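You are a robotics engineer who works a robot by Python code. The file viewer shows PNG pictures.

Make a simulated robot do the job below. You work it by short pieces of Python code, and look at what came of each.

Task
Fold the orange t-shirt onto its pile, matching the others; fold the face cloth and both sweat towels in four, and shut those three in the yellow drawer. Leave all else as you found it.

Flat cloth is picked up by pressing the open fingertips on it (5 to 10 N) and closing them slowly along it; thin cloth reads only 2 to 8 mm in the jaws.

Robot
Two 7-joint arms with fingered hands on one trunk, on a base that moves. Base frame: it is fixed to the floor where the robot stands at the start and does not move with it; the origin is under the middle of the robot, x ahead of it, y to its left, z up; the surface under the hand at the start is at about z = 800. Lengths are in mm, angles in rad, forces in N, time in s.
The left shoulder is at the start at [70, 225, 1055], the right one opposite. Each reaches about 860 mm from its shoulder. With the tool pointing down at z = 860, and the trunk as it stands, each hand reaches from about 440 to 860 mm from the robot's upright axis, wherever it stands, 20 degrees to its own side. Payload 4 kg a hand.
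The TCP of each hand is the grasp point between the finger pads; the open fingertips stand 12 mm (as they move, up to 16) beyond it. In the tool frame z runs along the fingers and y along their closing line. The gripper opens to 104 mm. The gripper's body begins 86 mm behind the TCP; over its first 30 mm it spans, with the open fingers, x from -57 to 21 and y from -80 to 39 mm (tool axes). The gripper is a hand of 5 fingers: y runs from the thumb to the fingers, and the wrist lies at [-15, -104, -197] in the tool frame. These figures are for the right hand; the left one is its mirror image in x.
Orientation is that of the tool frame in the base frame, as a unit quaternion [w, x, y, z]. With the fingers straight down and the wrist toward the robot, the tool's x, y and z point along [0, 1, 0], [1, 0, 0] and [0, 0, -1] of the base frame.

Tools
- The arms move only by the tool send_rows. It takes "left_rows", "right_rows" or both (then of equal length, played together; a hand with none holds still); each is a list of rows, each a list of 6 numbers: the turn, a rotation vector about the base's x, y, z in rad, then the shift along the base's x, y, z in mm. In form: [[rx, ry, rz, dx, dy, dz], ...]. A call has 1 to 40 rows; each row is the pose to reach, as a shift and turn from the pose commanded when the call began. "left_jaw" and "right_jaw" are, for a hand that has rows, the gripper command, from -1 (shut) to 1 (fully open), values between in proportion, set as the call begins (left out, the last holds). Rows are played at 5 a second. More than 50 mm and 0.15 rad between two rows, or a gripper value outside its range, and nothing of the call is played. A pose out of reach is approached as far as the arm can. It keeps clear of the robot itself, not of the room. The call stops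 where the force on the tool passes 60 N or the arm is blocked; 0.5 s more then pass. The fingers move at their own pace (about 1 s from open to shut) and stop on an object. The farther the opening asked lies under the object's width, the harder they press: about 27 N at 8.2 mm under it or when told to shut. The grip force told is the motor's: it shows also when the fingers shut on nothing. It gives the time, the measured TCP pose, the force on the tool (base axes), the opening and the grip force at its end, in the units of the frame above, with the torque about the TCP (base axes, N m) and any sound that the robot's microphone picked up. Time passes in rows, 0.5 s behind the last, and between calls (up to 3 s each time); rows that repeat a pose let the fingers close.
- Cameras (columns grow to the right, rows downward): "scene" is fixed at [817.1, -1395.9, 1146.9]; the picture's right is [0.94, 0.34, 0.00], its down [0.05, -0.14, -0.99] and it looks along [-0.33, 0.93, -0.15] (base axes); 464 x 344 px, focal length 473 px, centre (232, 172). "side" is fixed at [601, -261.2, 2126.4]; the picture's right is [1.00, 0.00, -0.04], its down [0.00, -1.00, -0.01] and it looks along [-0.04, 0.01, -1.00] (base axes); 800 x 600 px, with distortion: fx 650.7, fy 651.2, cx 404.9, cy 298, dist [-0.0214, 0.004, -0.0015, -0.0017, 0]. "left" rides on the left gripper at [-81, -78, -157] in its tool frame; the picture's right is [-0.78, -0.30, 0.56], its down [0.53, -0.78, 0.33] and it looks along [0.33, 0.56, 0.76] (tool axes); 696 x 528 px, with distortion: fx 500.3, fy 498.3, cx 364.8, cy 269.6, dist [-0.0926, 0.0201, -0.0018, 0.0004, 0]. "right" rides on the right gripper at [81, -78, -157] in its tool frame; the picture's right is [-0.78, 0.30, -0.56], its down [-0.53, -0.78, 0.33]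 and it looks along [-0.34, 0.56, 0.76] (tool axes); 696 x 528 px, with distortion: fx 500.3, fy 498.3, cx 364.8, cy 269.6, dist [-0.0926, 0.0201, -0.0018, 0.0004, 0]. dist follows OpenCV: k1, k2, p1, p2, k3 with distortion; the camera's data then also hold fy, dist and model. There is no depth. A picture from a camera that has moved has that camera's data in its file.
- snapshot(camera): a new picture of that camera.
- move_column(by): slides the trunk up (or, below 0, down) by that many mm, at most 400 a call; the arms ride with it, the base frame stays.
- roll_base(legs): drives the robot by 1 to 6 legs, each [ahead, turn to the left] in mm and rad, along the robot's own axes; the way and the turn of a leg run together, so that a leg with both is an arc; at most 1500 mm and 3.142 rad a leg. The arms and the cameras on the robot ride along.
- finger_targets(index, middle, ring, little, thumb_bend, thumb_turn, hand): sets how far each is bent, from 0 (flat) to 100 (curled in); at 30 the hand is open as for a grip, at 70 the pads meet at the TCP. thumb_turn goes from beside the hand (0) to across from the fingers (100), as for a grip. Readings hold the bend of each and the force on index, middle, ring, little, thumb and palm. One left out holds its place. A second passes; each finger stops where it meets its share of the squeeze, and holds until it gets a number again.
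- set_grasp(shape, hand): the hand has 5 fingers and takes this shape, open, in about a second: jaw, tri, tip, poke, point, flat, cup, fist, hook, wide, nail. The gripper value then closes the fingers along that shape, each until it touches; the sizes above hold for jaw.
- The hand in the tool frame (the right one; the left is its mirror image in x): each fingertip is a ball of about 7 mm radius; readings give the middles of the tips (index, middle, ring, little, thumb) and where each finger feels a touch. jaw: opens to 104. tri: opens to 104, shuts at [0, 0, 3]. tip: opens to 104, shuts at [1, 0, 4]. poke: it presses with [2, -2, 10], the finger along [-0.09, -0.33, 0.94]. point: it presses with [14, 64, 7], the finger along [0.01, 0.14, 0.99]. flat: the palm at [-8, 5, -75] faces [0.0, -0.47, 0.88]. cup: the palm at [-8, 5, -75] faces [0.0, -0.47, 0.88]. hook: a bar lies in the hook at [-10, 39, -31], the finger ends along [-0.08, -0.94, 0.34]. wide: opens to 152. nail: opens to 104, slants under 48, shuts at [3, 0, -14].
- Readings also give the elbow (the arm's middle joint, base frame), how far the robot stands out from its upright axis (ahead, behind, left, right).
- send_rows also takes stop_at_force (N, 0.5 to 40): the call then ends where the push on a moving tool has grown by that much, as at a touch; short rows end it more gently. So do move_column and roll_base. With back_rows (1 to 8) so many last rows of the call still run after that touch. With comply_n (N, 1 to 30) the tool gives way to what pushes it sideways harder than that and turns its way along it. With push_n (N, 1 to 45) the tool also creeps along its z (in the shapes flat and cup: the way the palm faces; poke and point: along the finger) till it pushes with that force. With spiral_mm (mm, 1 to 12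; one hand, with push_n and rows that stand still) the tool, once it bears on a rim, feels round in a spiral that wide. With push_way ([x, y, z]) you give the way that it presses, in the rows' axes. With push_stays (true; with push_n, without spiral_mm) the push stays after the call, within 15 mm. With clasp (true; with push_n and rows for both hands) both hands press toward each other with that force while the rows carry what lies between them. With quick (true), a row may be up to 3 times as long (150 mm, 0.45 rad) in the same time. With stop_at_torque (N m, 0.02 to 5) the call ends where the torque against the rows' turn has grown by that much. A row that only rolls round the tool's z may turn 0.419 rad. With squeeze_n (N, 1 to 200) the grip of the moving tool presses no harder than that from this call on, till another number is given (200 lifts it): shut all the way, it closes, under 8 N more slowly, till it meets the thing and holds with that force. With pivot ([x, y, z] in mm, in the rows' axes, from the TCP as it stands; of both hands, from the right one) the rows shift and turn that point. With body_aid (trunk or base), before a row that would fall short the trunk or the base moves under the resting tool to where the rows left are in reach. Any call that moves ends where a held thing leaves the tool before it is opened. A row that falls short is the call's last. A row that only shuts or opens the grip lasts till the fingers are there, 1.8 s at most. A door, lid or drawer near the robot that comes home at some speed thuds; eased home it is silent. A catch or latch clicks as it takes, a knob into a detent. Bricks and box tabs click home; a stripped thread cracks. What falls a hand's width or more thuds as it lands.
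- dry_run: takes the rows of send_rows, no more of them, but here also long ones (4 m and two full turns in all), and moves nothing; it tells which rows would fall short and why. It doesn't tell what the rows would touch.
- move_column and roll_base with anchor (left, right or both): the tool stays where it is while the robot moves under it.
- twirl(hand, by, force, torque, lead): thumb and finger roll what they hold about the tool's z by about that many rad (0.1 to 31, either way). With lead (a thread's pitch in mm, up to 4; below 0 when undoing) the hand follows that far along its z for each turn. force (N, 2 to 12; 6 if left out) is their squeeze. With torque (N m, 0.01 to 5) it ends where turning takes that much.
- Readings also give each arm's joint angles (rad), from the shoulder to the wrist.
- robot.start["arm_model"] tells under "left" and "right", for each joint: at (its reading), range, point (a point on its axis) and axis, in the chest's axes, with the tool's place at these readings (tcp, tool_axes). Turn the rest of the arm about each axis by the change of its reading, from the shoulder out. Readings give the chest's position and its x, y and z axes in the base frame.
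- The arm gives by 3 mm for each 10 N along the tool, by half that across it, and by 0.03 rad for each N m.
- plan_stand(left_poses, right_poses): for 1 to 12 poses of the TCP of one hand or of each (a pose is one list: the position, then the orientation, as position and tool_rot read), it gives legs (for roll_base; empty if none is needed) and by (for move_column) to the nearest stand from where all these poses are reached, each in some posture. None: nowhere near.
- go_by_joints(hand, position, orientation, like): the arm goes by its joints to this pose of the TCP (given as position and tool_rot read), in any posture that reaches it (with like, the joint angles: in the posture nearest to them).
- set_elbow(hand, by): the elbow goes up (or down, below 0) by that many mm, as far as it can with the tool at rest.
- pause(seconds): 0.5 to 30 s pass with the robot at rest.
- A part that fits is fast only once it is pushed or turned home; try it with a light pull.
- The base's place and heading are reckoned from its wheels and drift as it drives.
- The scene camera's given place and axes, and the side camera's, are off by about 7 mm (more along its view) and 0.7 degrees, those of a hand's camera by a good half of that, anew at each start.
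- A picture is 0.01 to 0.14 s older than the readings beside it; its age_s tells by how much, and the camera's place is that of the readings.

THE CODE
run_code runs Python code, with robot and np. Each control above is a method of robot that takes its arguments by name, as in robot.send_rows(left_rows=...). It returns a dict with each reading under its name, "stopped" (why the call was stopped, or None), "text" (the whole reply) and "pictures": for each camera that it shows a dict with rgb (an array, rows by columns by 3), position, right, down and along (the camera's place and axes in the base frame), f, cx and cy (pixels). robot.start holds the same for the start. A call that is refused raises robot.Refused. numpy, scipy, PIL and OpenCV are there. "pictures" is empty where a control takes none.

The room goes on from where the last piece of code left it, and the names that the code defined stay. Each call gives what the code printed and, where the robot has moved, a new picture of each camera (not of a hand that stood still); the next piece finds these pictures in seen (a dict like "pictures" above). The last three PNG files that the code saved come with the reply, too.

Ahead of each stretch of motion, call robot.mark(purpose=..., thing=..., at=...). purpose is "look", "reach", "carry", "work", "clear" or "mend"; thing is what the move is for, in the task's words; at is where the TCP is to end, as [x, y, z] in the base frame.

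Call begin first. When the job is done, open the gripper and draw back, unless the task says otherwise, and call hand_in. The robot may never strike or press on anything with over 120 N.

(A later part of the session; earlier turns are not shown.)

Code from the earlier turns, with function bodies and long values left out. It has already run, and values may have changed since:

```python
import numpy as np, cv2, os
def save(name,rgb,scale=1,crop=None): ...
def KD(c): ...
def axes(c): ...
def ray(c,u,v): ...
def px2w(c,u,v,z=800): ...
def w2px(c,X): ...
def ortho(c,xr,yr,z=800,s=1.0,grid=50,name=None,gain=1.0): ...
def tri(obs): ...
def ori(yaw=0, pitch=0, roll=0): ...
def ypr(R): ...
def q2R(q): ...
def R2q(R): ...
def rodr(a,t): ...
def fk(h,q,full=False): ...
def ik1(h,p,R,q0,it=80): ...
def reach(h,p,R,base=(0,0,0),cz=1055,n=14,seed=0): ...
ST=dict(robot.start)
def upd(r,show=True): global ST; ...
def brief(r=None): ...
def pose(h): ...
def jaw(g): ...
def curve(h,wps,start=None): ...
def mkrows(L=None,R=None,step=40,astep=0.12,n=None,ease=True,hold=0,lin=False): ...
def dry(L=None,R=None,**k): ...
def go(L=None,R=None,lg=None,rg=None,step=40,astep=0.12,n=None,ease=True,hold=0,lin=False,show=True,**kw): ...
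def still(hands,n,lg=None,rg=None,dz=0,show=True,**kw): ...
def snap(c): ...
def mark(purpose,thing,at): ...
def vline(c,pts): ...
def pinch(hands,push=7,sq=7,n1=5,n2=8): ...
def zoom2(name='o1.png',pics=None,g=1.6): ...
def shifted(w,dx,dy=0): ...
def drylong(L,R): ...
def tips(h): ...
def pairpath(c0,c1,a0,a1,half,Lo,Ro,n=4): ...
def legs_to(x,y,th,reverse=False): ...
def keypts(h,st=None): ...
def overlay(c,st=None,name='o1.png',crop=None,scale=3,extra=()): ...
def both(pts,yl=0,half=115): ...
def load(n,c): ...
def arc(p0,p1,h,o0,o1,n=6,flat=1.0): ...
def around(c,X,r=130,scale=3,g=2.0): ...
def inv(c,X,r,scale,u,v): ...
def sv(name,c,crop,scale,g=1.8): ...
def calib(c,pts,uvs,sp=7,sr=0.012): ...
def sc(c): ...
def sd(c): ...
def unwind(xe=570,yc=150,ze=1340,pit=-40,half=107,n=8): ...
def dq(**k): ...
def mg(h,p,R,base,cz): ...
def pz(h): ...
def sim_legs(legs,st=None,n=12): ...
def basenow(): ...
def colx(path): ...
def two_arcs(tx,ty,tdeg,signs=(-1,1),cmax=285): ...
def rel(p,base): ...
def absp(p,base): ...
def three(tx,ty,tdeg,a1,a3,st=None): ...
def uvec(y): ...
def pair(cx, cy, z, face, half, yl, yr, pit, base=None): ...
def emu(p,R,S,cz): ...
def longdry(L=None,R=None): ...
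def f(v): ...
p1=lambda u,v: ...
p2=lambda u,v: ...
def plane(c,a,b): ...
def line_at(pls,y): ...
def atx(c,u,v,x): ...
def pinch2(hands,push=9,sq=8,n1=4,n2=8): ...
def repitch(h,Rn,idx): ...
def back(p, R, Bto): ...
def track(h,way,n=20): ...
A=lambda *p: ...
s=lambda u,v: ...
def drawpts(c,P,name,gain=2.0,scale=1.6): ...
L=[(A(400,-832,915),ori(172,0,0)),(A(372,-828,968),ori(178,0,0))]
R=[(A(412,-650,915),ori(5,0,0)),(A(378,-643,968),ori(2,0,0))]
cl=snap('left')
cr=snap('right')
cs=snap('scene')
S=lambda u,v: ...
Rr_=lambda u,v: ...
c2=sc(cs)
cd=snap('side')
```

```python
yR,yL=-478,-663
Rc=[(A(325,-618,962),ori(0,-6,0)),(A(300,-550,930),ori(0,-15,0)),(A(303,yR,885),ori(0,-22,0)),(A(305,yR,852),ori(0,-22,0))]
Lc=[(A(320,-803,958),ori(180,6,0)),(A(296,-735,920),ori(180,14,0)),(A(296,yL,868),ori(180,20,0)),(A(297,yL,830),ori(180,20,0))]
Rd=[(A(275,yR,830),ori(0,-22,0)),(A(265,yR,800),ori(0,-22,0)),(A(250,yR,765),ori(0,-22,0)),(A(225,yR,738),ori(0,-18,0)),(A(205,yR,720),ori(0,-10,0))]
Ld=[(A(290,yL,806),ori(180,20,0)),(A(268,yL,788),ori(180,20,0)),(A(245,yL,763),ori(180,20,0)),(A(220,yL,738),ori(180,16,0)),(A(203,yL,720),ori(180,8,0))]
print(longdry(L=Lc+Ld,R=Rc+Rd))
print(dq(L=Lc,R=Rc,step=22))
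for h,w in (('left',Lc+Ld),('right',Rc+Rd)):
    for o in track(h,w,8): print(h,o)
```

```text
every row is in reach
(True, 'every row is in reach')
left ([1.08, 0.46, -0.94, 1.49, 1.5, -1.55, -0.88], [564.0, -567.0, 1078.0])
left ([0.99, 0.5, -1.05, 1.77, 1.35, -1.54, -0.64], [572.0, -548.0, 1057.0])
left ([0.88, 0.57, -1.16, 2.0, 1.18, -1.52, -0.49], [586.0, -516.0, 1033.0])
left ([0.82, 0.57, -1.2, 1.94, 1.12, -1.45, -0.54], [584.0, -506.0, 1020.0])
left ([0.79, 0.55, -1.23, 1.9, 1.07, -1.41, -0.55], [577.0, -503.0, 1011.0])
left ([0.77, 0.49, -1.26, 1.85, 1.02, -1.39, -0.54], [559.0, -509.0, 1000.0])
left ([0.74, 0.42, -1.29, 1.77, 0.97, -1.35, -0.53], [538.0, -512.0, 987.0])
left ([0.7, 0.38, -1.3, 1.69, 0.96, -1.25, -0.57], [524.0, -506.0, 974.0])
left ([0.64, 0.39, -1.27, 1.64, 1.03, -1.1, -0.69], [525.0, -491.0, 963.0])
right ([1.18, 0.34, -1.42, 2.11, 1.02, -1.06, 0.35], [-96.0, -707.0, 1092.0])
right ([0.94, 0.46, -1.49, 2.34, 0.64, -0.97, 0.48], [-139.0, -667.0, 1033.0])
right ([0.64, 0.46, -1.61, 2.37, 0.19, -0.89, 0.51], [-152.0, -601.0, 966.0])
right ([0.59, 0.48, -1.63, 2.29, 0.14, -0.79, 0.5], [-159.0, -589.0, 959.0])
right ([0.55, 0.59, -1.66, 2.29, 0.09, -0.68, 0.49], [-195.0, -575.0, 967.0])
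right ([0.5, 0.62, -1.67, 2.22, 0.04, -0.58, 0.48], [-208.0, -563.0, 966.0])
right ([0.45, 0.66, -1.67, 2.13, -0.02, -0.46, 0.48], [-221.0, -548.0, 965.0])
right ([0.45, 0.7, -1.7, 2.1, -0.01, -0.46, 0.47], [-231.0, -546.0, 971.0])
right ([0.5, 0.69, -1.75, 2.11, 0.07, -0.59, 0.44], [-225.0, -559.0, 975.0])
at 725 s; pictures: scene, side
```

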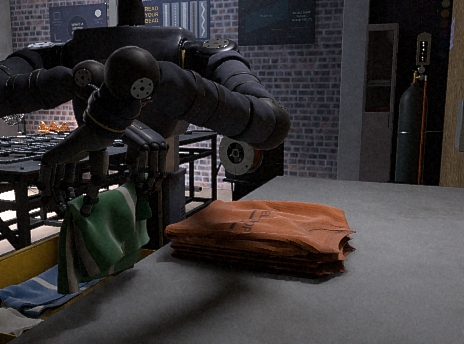

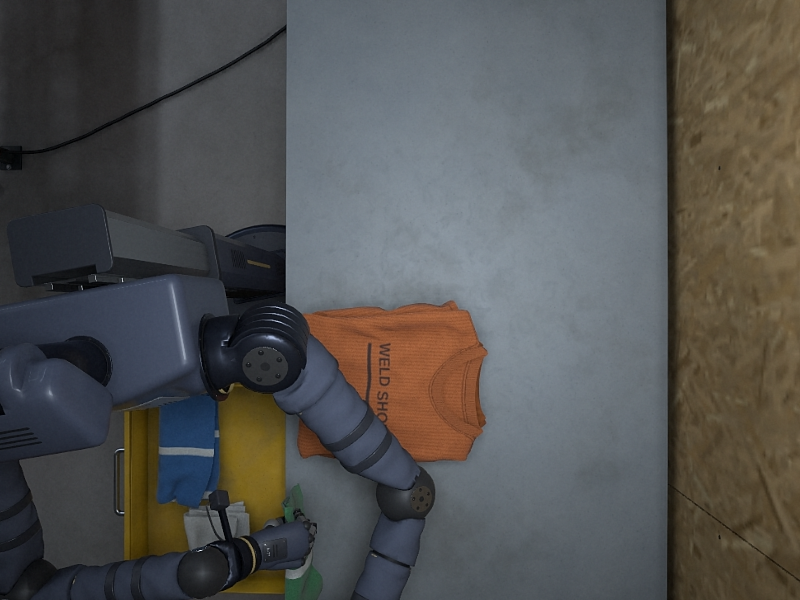

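```python
b=basenow(); S0=(b[0],b[1],np.degrees(b[2]))
def track_cz(h,way,cz,n=8):
    dz=cz-ST['chest position'][2]
    out=track(h,[(p-A(0,0,dz),R) for p,R in way],n)
    return [o if o=='fail' else (o[0],(np.array(o[1])+[0,0,dz]).round(0).tolist()) for o in out]
for cz in (1240,1260,1280):
    print(cz,longdry(L=[emu(p,R,S0,cz) for p,R in Lc+Ld],R=[emu(p,R,S0,cz) for p,R in Rc+Rd]))
    print(track_cz('left',Lc+Ld,cz)[-3:]); print(track_cz('right',Rc+Rd,cz)[-3:])
```

```text
1240 every row is in reach
[([0.7, 0.4, -1.3, 1.7, 0.94, -1.29, -0.57], [532.0, -504.0, 1006.0]), ([0.66, 0.36, -1.3, 1.62, 0.94, -1.2, -0.62], [517.0, -499.0, 994.0]), ([0.6, 0.36, -1.27, 1.56, 1.02, -1.05, -0.75], [517.0, -486.0, 984.0])]
[([0.39, 0.65, -1.64, 2.04, -0.03, -0.38, 0.45], [-219.0, -536.0, 986.0]), ([0.39, 0.68, -1.67, 2.0, -0.02, -0.38, 0.44], [-227.0, -535.0, 991.0]), ([0.45, 0.67, -1.73, 2.01, 0.05, -0.52, 0.42], [-222.0, -548.0, 994.0])]
1260 every row is in reach
[([0.67, 0.39, -1.31, 1.65, 0.92, -1.26, -0.6], [528.0, -500.0, 1019.0]), ([0.63, 0.34, -1.31, 1.56, 0.92, -1.16, -0.66], [512.0, -495.0, 1008.0]), ([0.58, 0.35, -1.27, 1.49, 1.02, -1.02, -0.79], [510.0, -482.0, 999.0])]
[([0.36, 0.63, -1.62, 1.97, -0.03, -0.33, 0.42], [-216.0, -527.0, 1000.0]), ([0.36, 0.66, -1.65, 1.93, -0.03, -0.33, 0.42], [-224.0, -527.0, 1004.0]), ([0.42, 0.65, -1.71, 1.94, 0.04, -0.47, 0.4], [-218.0, -540.0, 1008.0])]
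1280 every row is in reach
[([0.65, 0.38, -1.31, 1.6, 0.9, -1.22, -0.64], [522.0, -495.0, 1033.0]), ([0.61, 0.33, -1.31, 1.5, 0.91, -1.12, -0.69], [505.0, -491.0, 1022.0]), ([0.56, 0.32, -1.28, 1.43, 1.02, -0.98, -0.84], [503.0, -479.0, 1013.0])]
[([0.32, 0.61, -1.6, 1.9, -0.03, -0.28, 0.4], [-212.0, -519.0, 1014.0]), ([0.33, 0.64, -1.63, 1.86, -0.03, -0.28, 0.39], [-219.0, -519.0, 1017.0]), ([0.38, 0.63, -1.7, 1.86, 0.04, -0.42, 0.38], [-214.0, -533.0, 1021.0])]
at 725 s; pictures: scene, side
```

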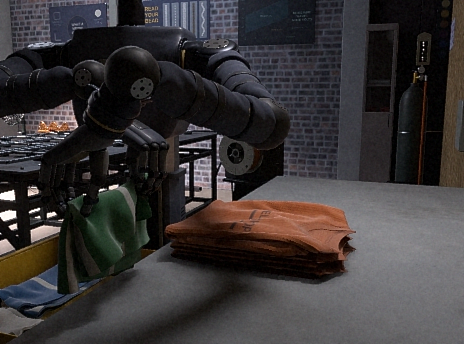

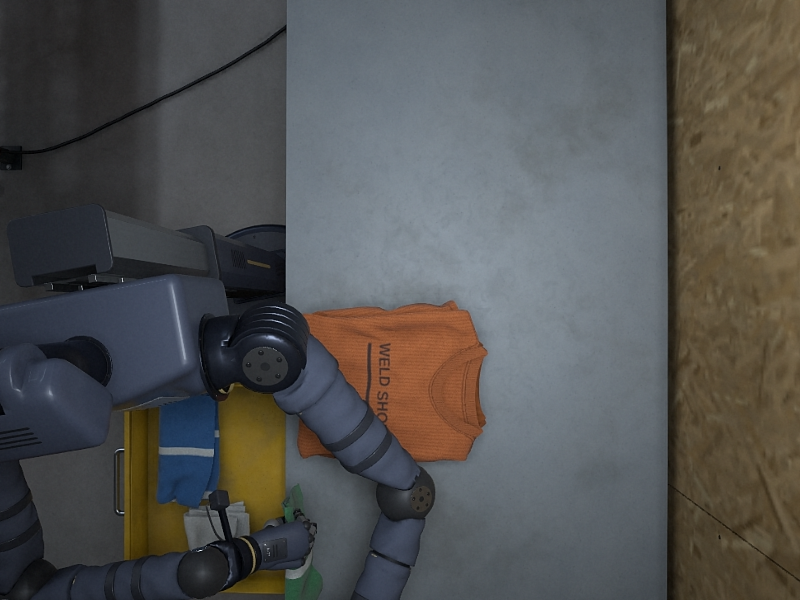

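```python
mark('carry','green sweat towel',(305,yR,856))
r=robot.move_column(by=50); upd(r,False)
Rc=[(A(325,-618,985),ori(0,-6,0)),(A(298,-550,940),ori(0,-15,0)),(A(300,yR,892),ori(0,-22,0)),(A(303,yR,856),ori(0,-22,0))]
Lc=[(A(320,-803,981),ori(180,6,0)),(A(294,-735,930),ori(180,14,0)),(A(294,yL,876),ori(180,20,0)),(A(295,yL+1,836),ori(180,20,0))]
ok,t=dq(L=Lc,R=Rc,step=20); print(ok,t)
if ok: go(L=Lc,R=Rc,step=20)
def look3():
    global cl,cr,cs
    cl=snap('left'); cr=snap('right'); cs=snap('scene')
    sv('a.png',cl,(200,0,696,528),2,2.4); sv('b.png',cr,(0,200,600,528),2,2.6); sv('c.png',cs,(0,190,200,344),6,2.4)
look3()
```

```text
True every row is in reach
t 730.7 stopped: None base [157.2, -290.5, -1.395] chest z 1260.2
  L [ 294.5 -662.6  836.5] ypr [179.9  19.9   0.2] F [ 0.7  3.4 -0.7] gap 17.5 grip 13.5 ff [0.0, 0.0, 0.0, 0.0, 0.0, 0.1] elb [576.0, -493.0, 1051.0]
  R [ 302.8 -478.1  856.8] ypr [  0.  -21.8  -0.1] F [ 0.9 -3.  -0.1] gap 0.0 grip 14.5 ff [0.0, 0.0, 0.1, 0.0, 0.1, 0.2] elb [-169.0, -569.0, 998.0]
  >> left joints allow a turn about the tool's z of: [2.967, -1.745] | right joints allow a turn about the tool's z of: [1.571, -1.571]
at 731 s; pictures: scene, right, left, side, a.png, b.png, c.png
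```

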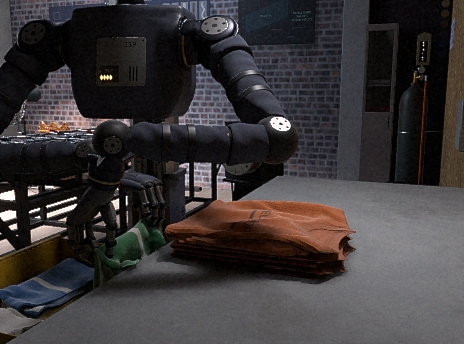

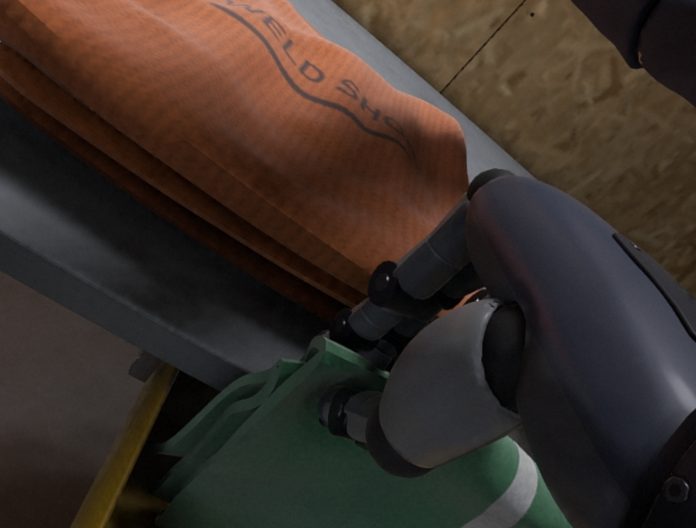

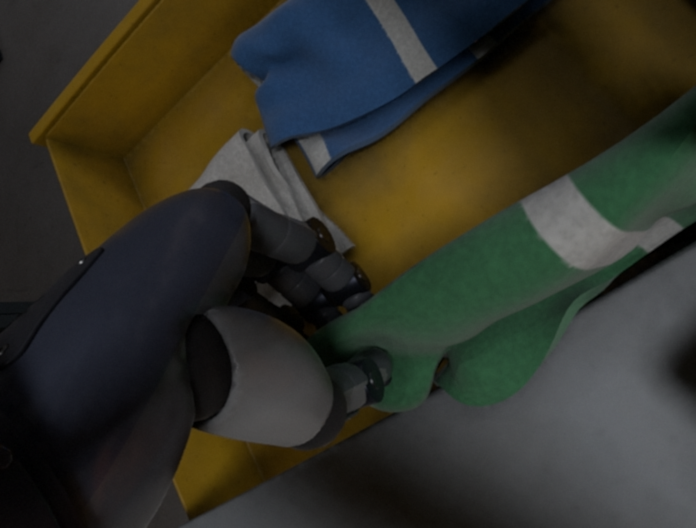

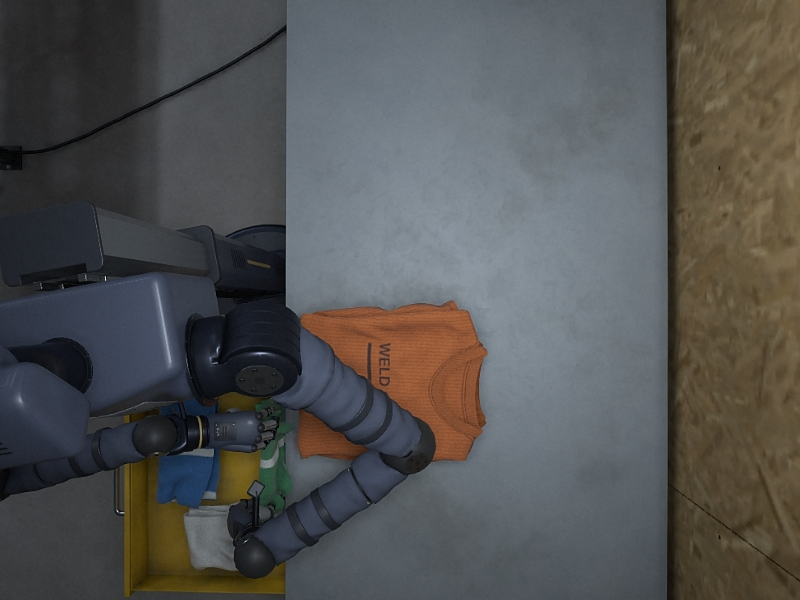

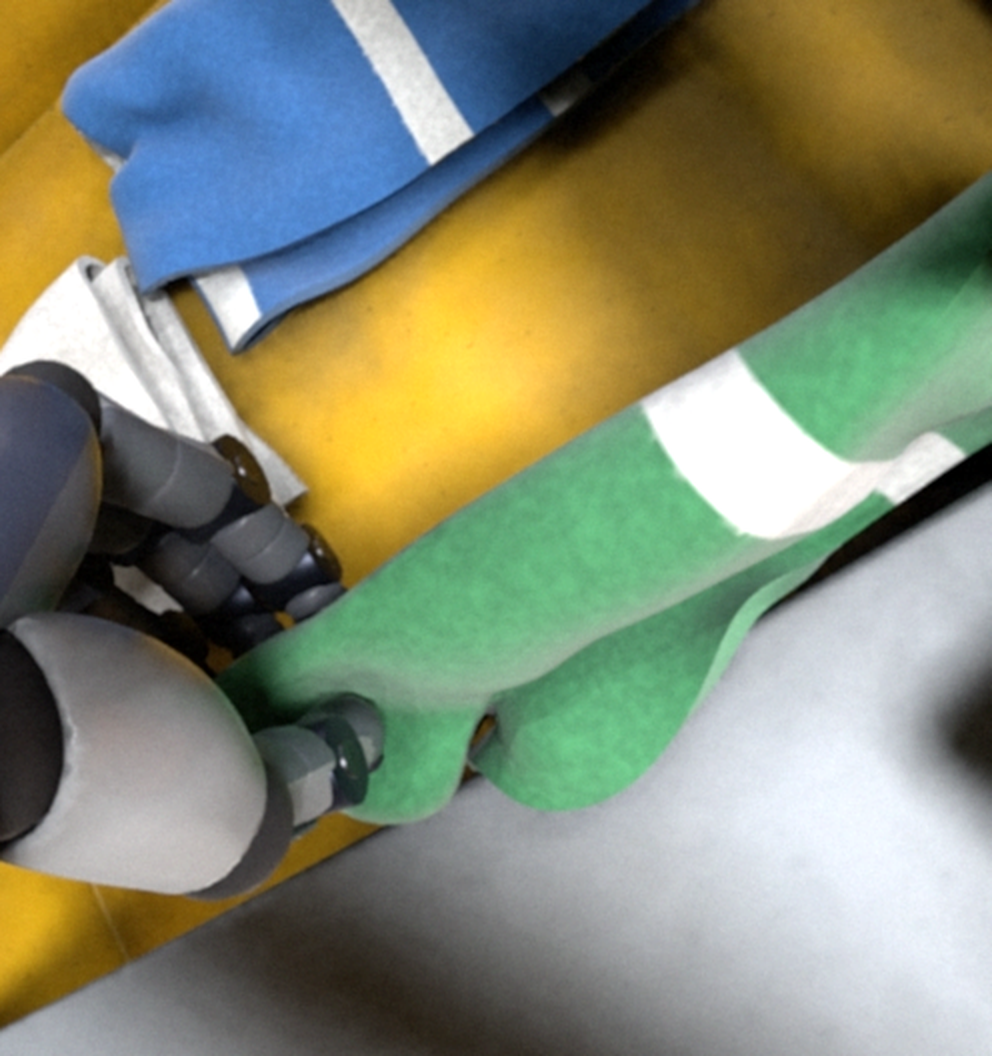

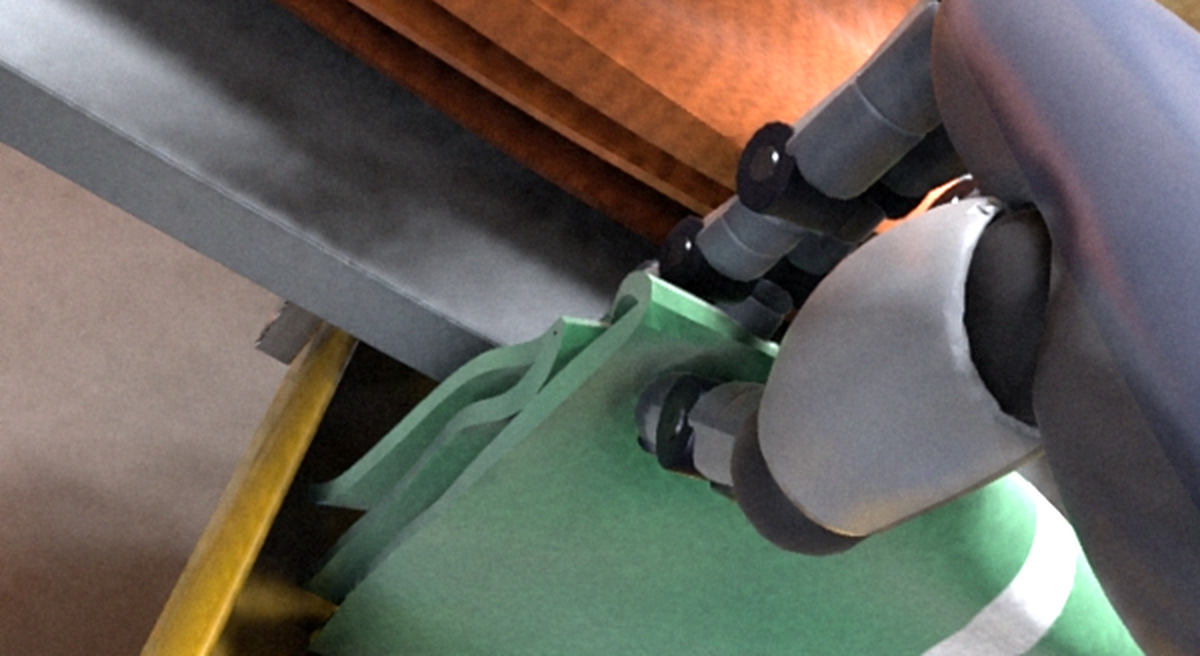

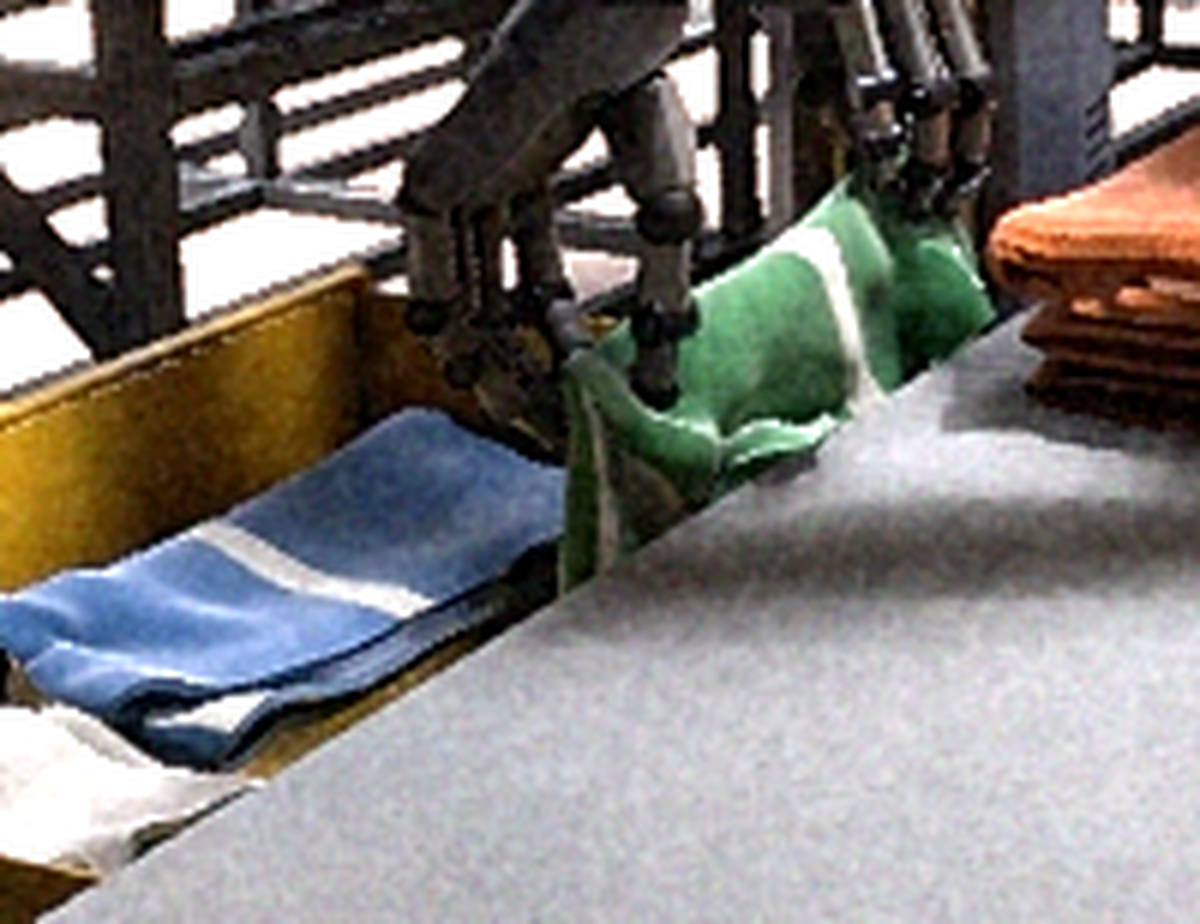

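```python
for nm,(u,v),zs in [('outer',(310,645),(690,700,715)),('in-',(305,585),(700,716,730)),('in+',(310,492),(730,746,760)),('iloop',(562,320),(830,845,860)),('apex',(640,272),(865,875,885))]:
    print(nm,[px2w(cr,u/2,200+v/2,z).round(0).tolist() for z in zs])
print(tips('right').round(0),tips('left').round(0))
cd=snap('side'); ortho(sd(cd),(100,400),(-760,-400),z=760,s=3,name='a.png',gain=1.7,grid=25)
sv('b.png',cr,(60,330,360,528),4,4.5)
```

```text
outer [[289.0, -469.0, 690.0], [284.0, -467.0, 700.0], [278.0, -463.0, 715.0]]
in- [[299.0, -460.0, 700.0], [291.0, -456.0, 716.0], [285.0, -453.0, 730.0]]
in+ [[307.0, -445.0, 730.0], [298.0, -442.0, 746.0], [290.0, -439.0, 760.0]]
iloop [[308.0, -458.0, 830.0], [294.0, -451.0, 845.0], [279.0, -445.0, 860.0]]
apex [[293.0, -455.0, 865.0], [282.0, -449.0, 875.0], [271.0, -444.0, 885.0]]
[[ 302. -471.  853.]
 [ 306. -488.  852.]
 [ 305. -506.  857.]
 [ 299. -521.  869.]
 [ 285. -482.  846.]] [[ 278. -657.  827.]
 [ 278. -674.  828.]
 [ 279. -689.  830.]
 [ 273. -704.  841.]
 [ 298. -661.  837.]]
at 731 s; pictures: a.png, b.png
```

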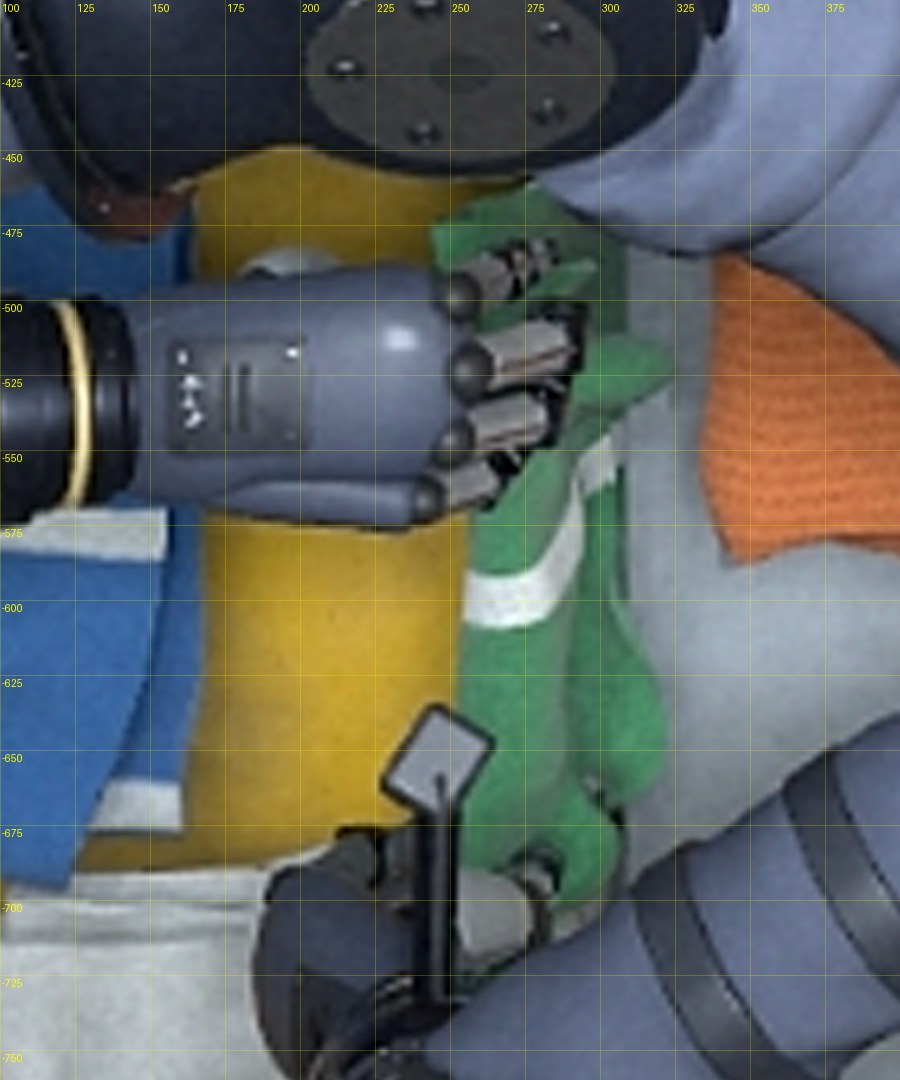

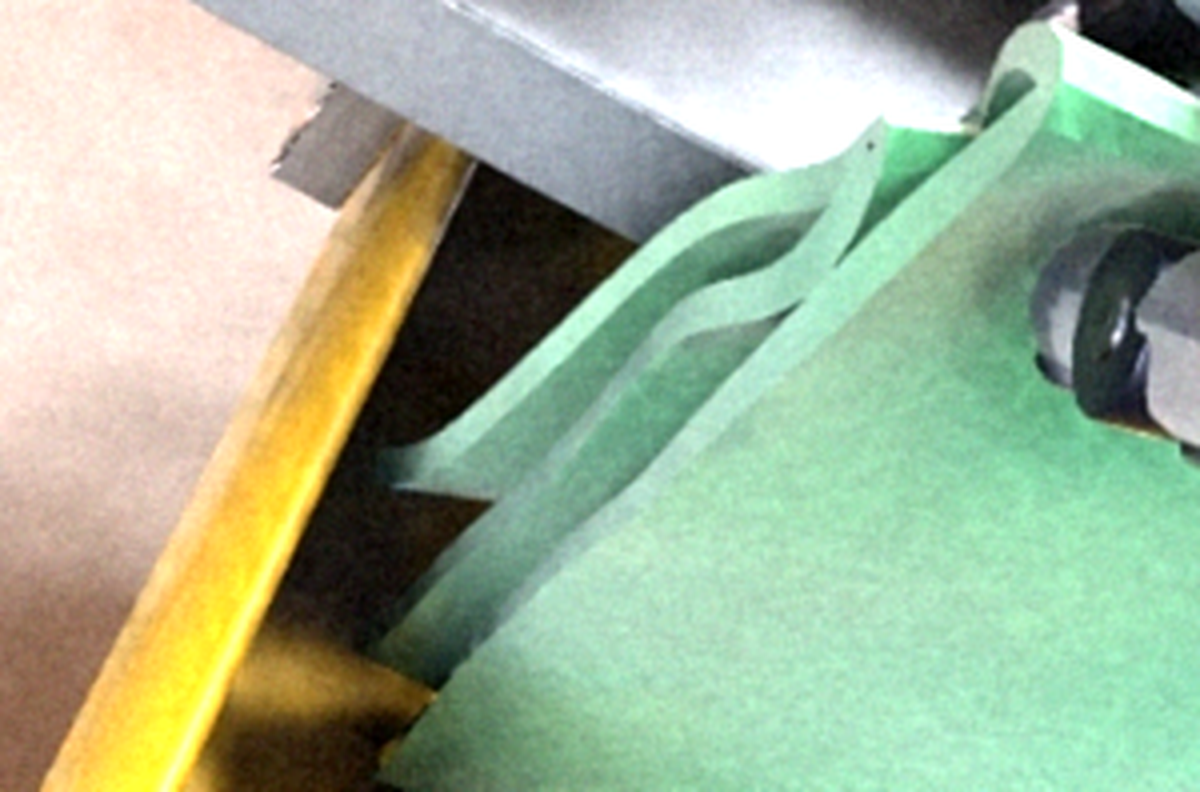

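```python
yR,yL=-484,-668
Rd=[(A(290,yR+2,842),ori(0,-22,0)),(A(272,yR,828),ori(0,-22,0)),(A(264,yR,800),ori(0,-22,0))]
Ld=[(A(275,yL+2,828),ori(180,20,0)),(A(266,yL,808),ori(180,20,0)),(A(250,yL,786),ori(180,20,0))]
mark('carry','green sweat towel',(205,yR,722))
go(L=Ld,R=Rd,step=9)
look3()
```

```text
t 733.7 stopped: None base [157.2, -290.5, -1.395] chest z 1260.7
  L [ 249.6 -667.6  786.1] ypr [-179.8   20.1   -0.1] F [ 2.3  3.3 -2.3] gap 17.5 grip 13.9 ff [0.0, 0.0, 0.1, 0.0, 0.0, 0.0] elb [534.0, -505.0, 1029.0]
  R [ 263.7 -483.3  800.2] ypr [  0.  -21.9   0. ] F [ 0.3 -3.2  0.1] gap 0.0 grip 14.0 ff [0.0, 0.0, 0.0, 0.0, 0.1, 0.0] elb [-208.0, -546.0, 1005.0]
  >> left joints allow a turn about the tool's z of: [2.793, -2.094] | right joints allow a turn about the tool's z of: [1.745, -1.92]
at 734 s; pictures: scene, right, left, side, a.png, b.png, c.png
```

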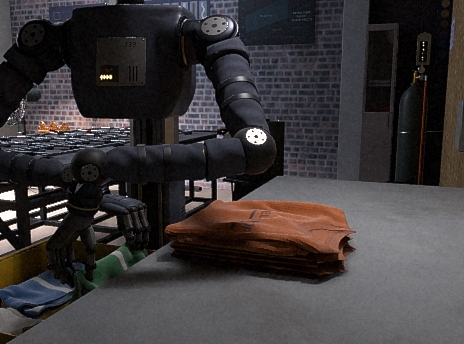

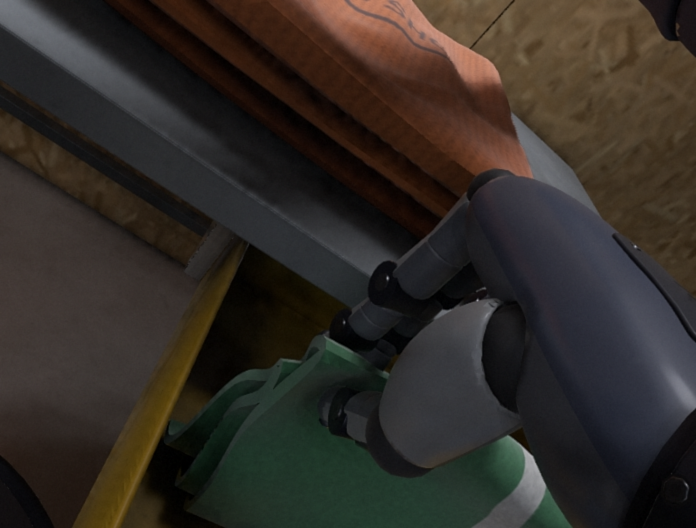

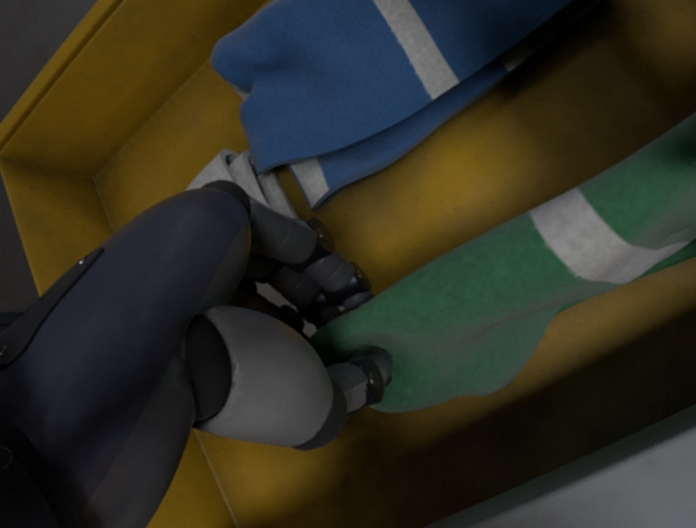

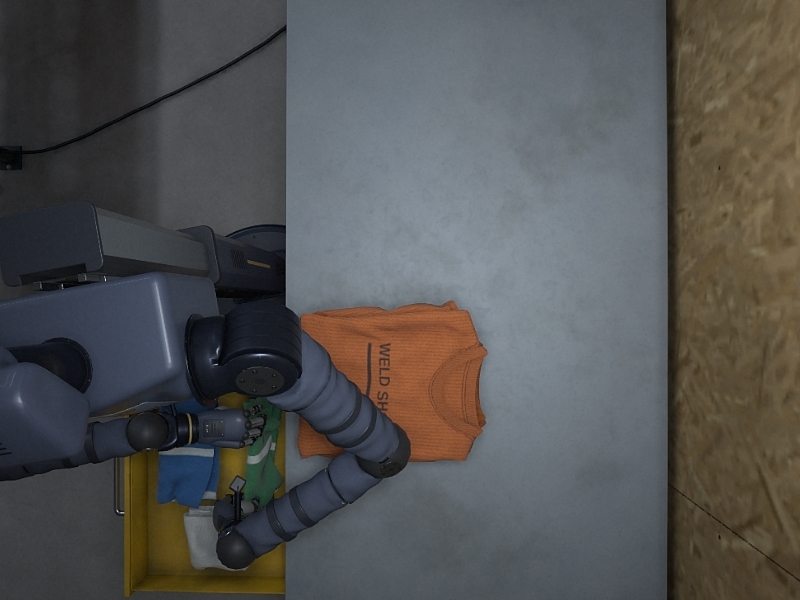

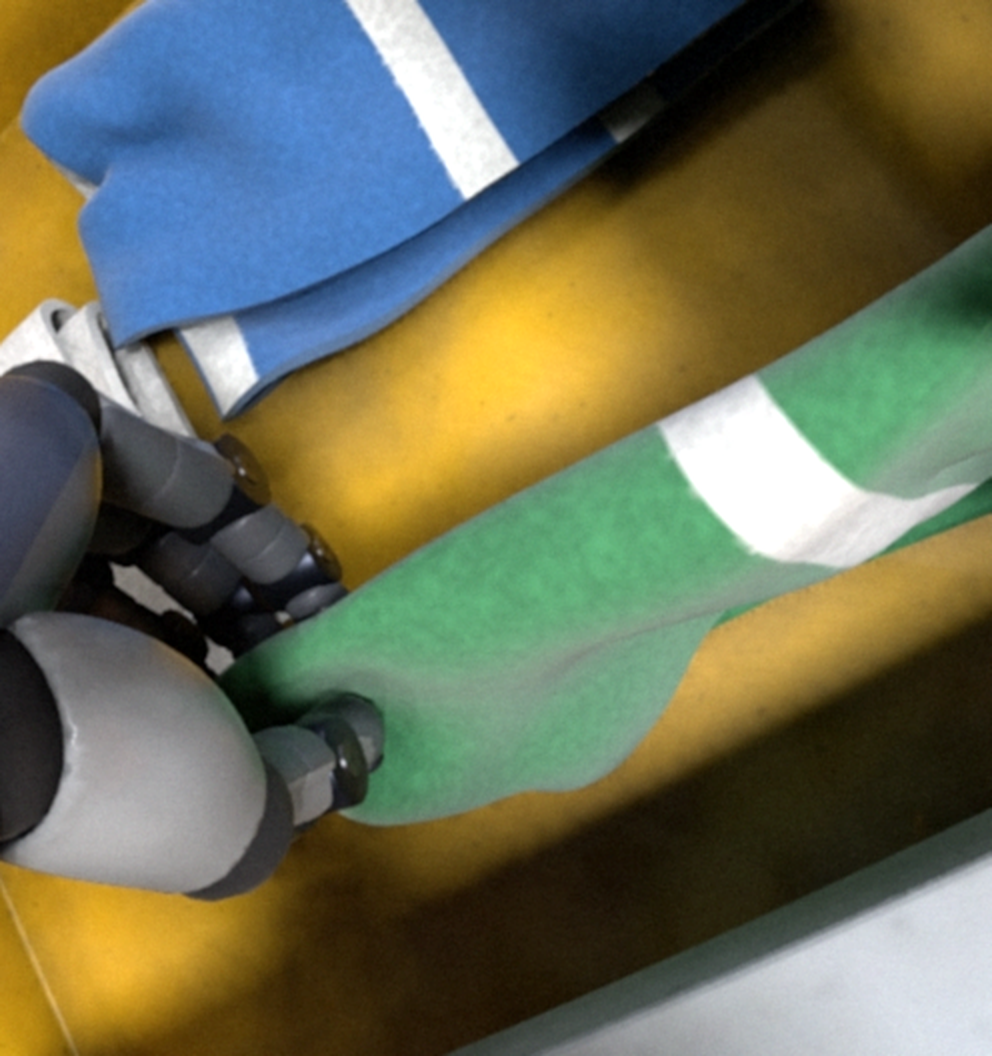

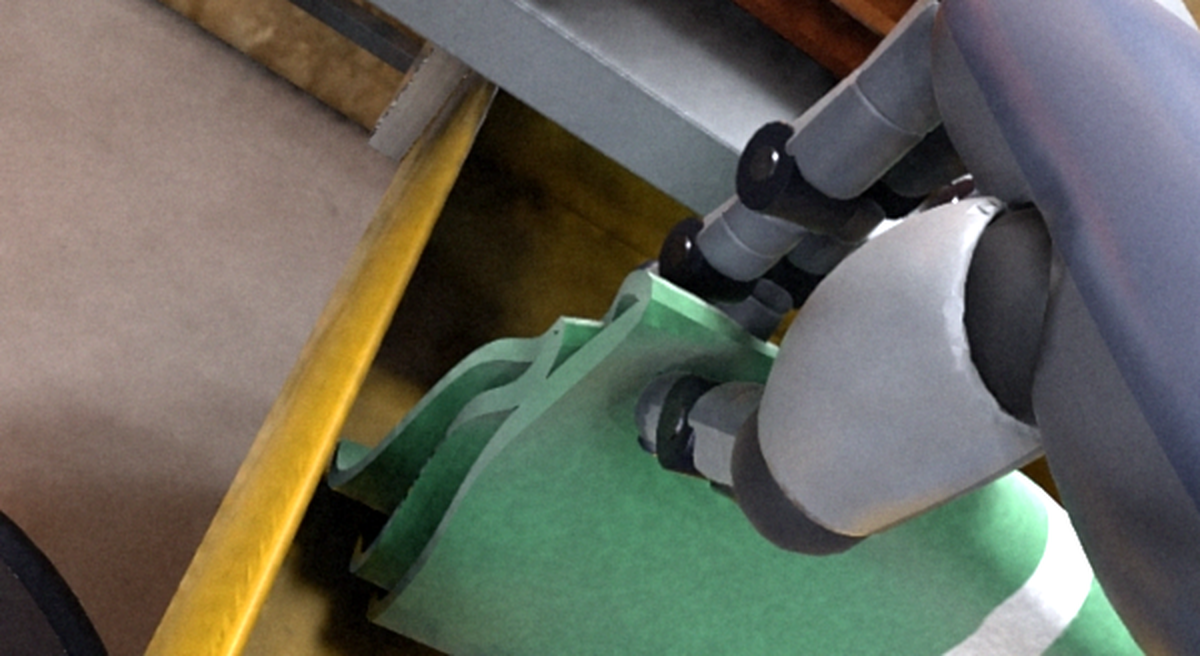

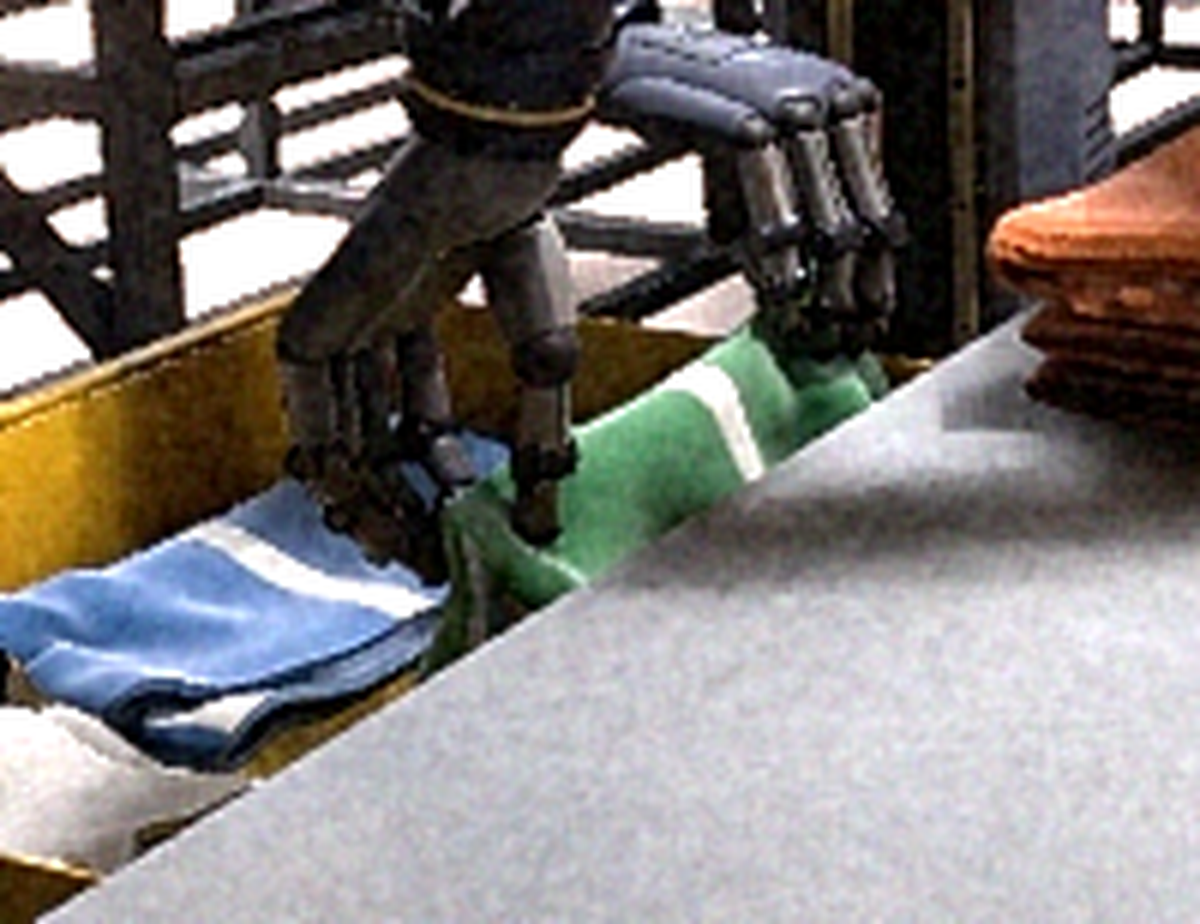

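```python
sv('b.png',cr,(100,330,360,528),4.5,4.5)
for nm,(u,v),zs in [('outer bottom',(370,620),(688,700)),('outer end',(372,597),(688,695)),('in- bottom',(352,570),(690,700)),('in- end',(358,535),(690,700)),('in+ bottom',(332,485),(690,700,710)),('in+ end',(342,442),(690,700,710))]:
    print(nm,[px2w(cr,u/2,200+v/2,z).round(0).tolist() for z in zs])
cd=snap('side'); ortho(sd(cd),(100,400),(-760,-400),z=720,s=3,name='a.png',gain=1.7,grid=25)
for u,v in [(992,515),(900,545),(720,622),(600,780),(400,822)]:
    print([px2w(cl,200+u/2,v/2,z).round(0).tolist() for z in (688,710,740)])
```

```text
outer bottom [[237.0, -472.0, 688.0], [232.0, -468.0, 700.0]]
outer end [[242.0, -471.0, 688.0], [239.0, -468.0, 695.0]]
in- bottom [[245.0, -463.0, 690.0], [240.0, -461.0, 700.0]]
in- end [[254.0, -462.0, 690.0], [249.0, -459.0, 700.0]]
in+ bottom [[263.0, -451.0, 690.0], [257.0, -449.0, 700.0], [251.0, -447.0, 710.0]]
in+ end [[274.0, -449.0, 690.0], [268.0, -447.0, 700.0], [262.0, -445.0, 710.0]]
[[279.0, -536.0, 688.0], [278.0, -540.0, 710.0], [277.0, -545.0, 740.0]]
[[274.0, -557.0, 688.0], [274.0, -559.0, 710.0], [273.0, -562.0, 740.0]]
[[269.0, -603.0, 688.0], [269.0, -602.0, 710.0], [269.0, -600.0, 740.0]]
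[[289.0, -651.0, 688.0], [288.0, -646.0, 710.0], [285.0, -639.0, 740.0]]
[[274.0, -709.0, 688.0], [274.0, -699.0, 710.0], [273.0, -685.0, 740.0]]
at 734 s; pictures: b.png, a.png
```

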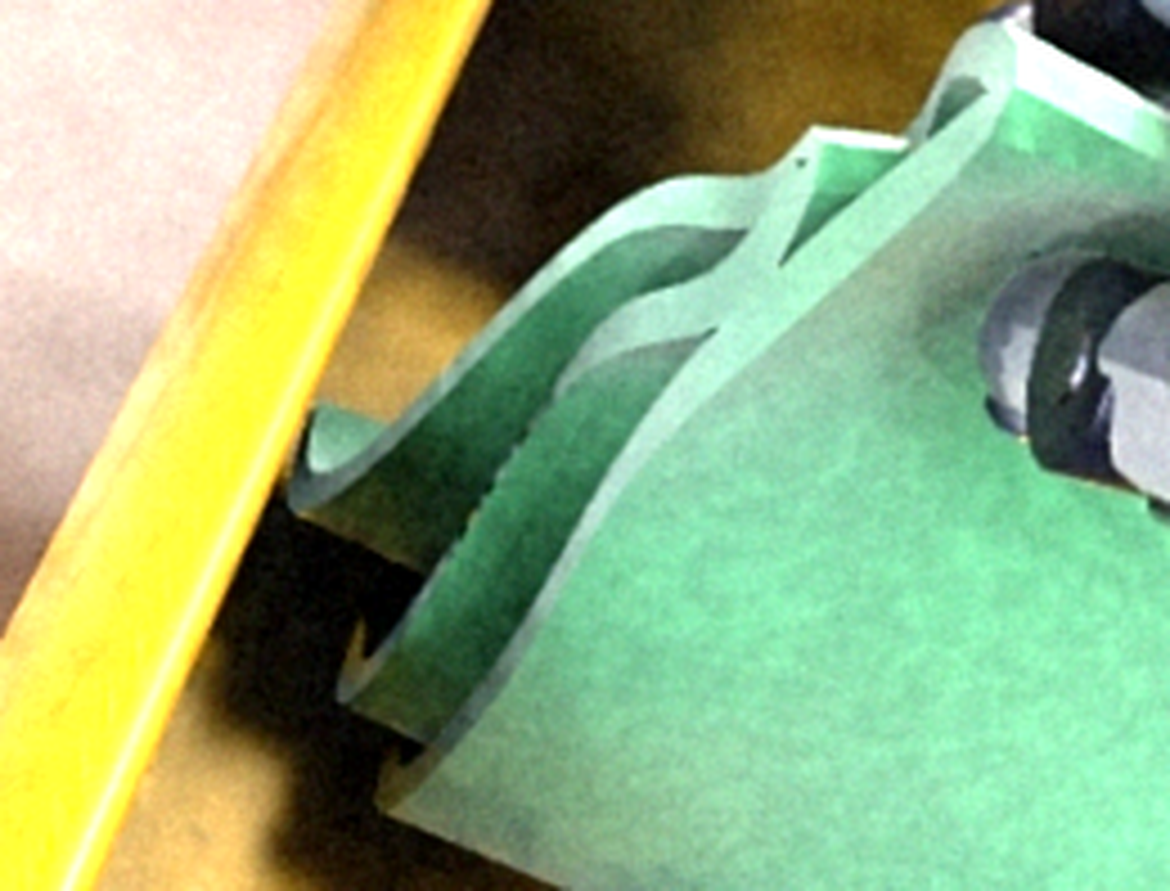

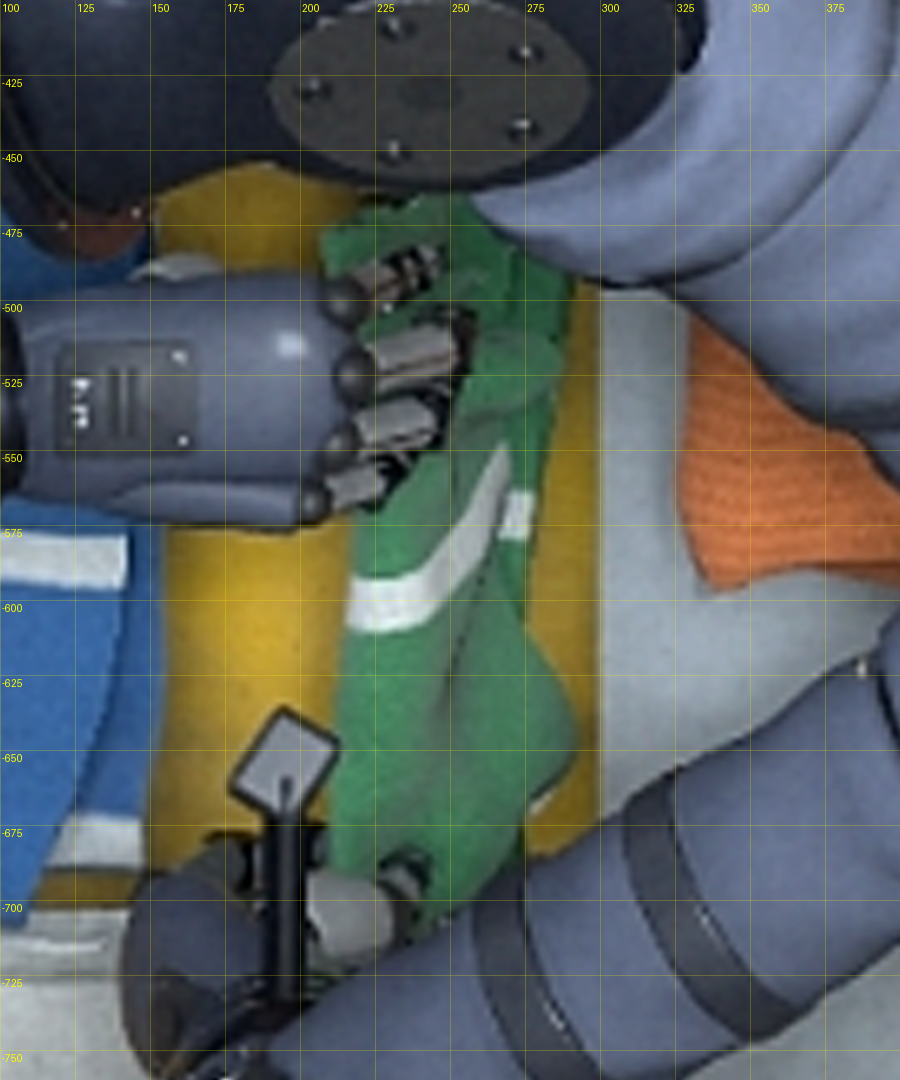

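```python
Rd=[(A(258,yR,768),ori(0,-24,0)),(A(243,yR,745),ori(0,-22,0)),(A(222,yR,730),ori(0,-16,0))]
Ld=[(A(238,yL,762),ori(180,22,0)),(A(219,yL,743),ori(180,19,0)),(A(200,yL,729),ori(180,13,0))]
go(L=Ld,R=Rd,step=9)
look3()
cd=snap('side'); ortho(sd(cd),(100,400),(-760,-400),z=715,s=3,name='c.png',gain=1.7,grid=25)
```

```text
t 736.6 stopped: None base [157.2, -290.5, -1.395] chest z 1260.7
  L [ 199.6 -668.2  729.4] ypr [-179.7   13.     0.2] F [1.2 2.9 0.2] gap 17.2 grip 14.0 ff [0.0, 0.0, 0.0, 0.1, 0.0, 0.0] elb [499.0, -496.0, 1004.0]
  R [ 222.2 -484.4  730.2] ypr [ -0.1 -16.3  -0.3] F [ 1.2 -2.1  0.2] gap 0.0 grip 13.9 ff [0.1, 0.1, 0.0, 0.1, 0.0, 0.0] elb [-220.0, -532.0, 1005.0]
  >> left joints allow a turn about the tool's z of: [1.571, -2.094] | right joints allow a turn about the tool's z of: [1.745, -1.047]
at 737 s; pictures: scene, right, left, side, a.png, b.png, c.png
```

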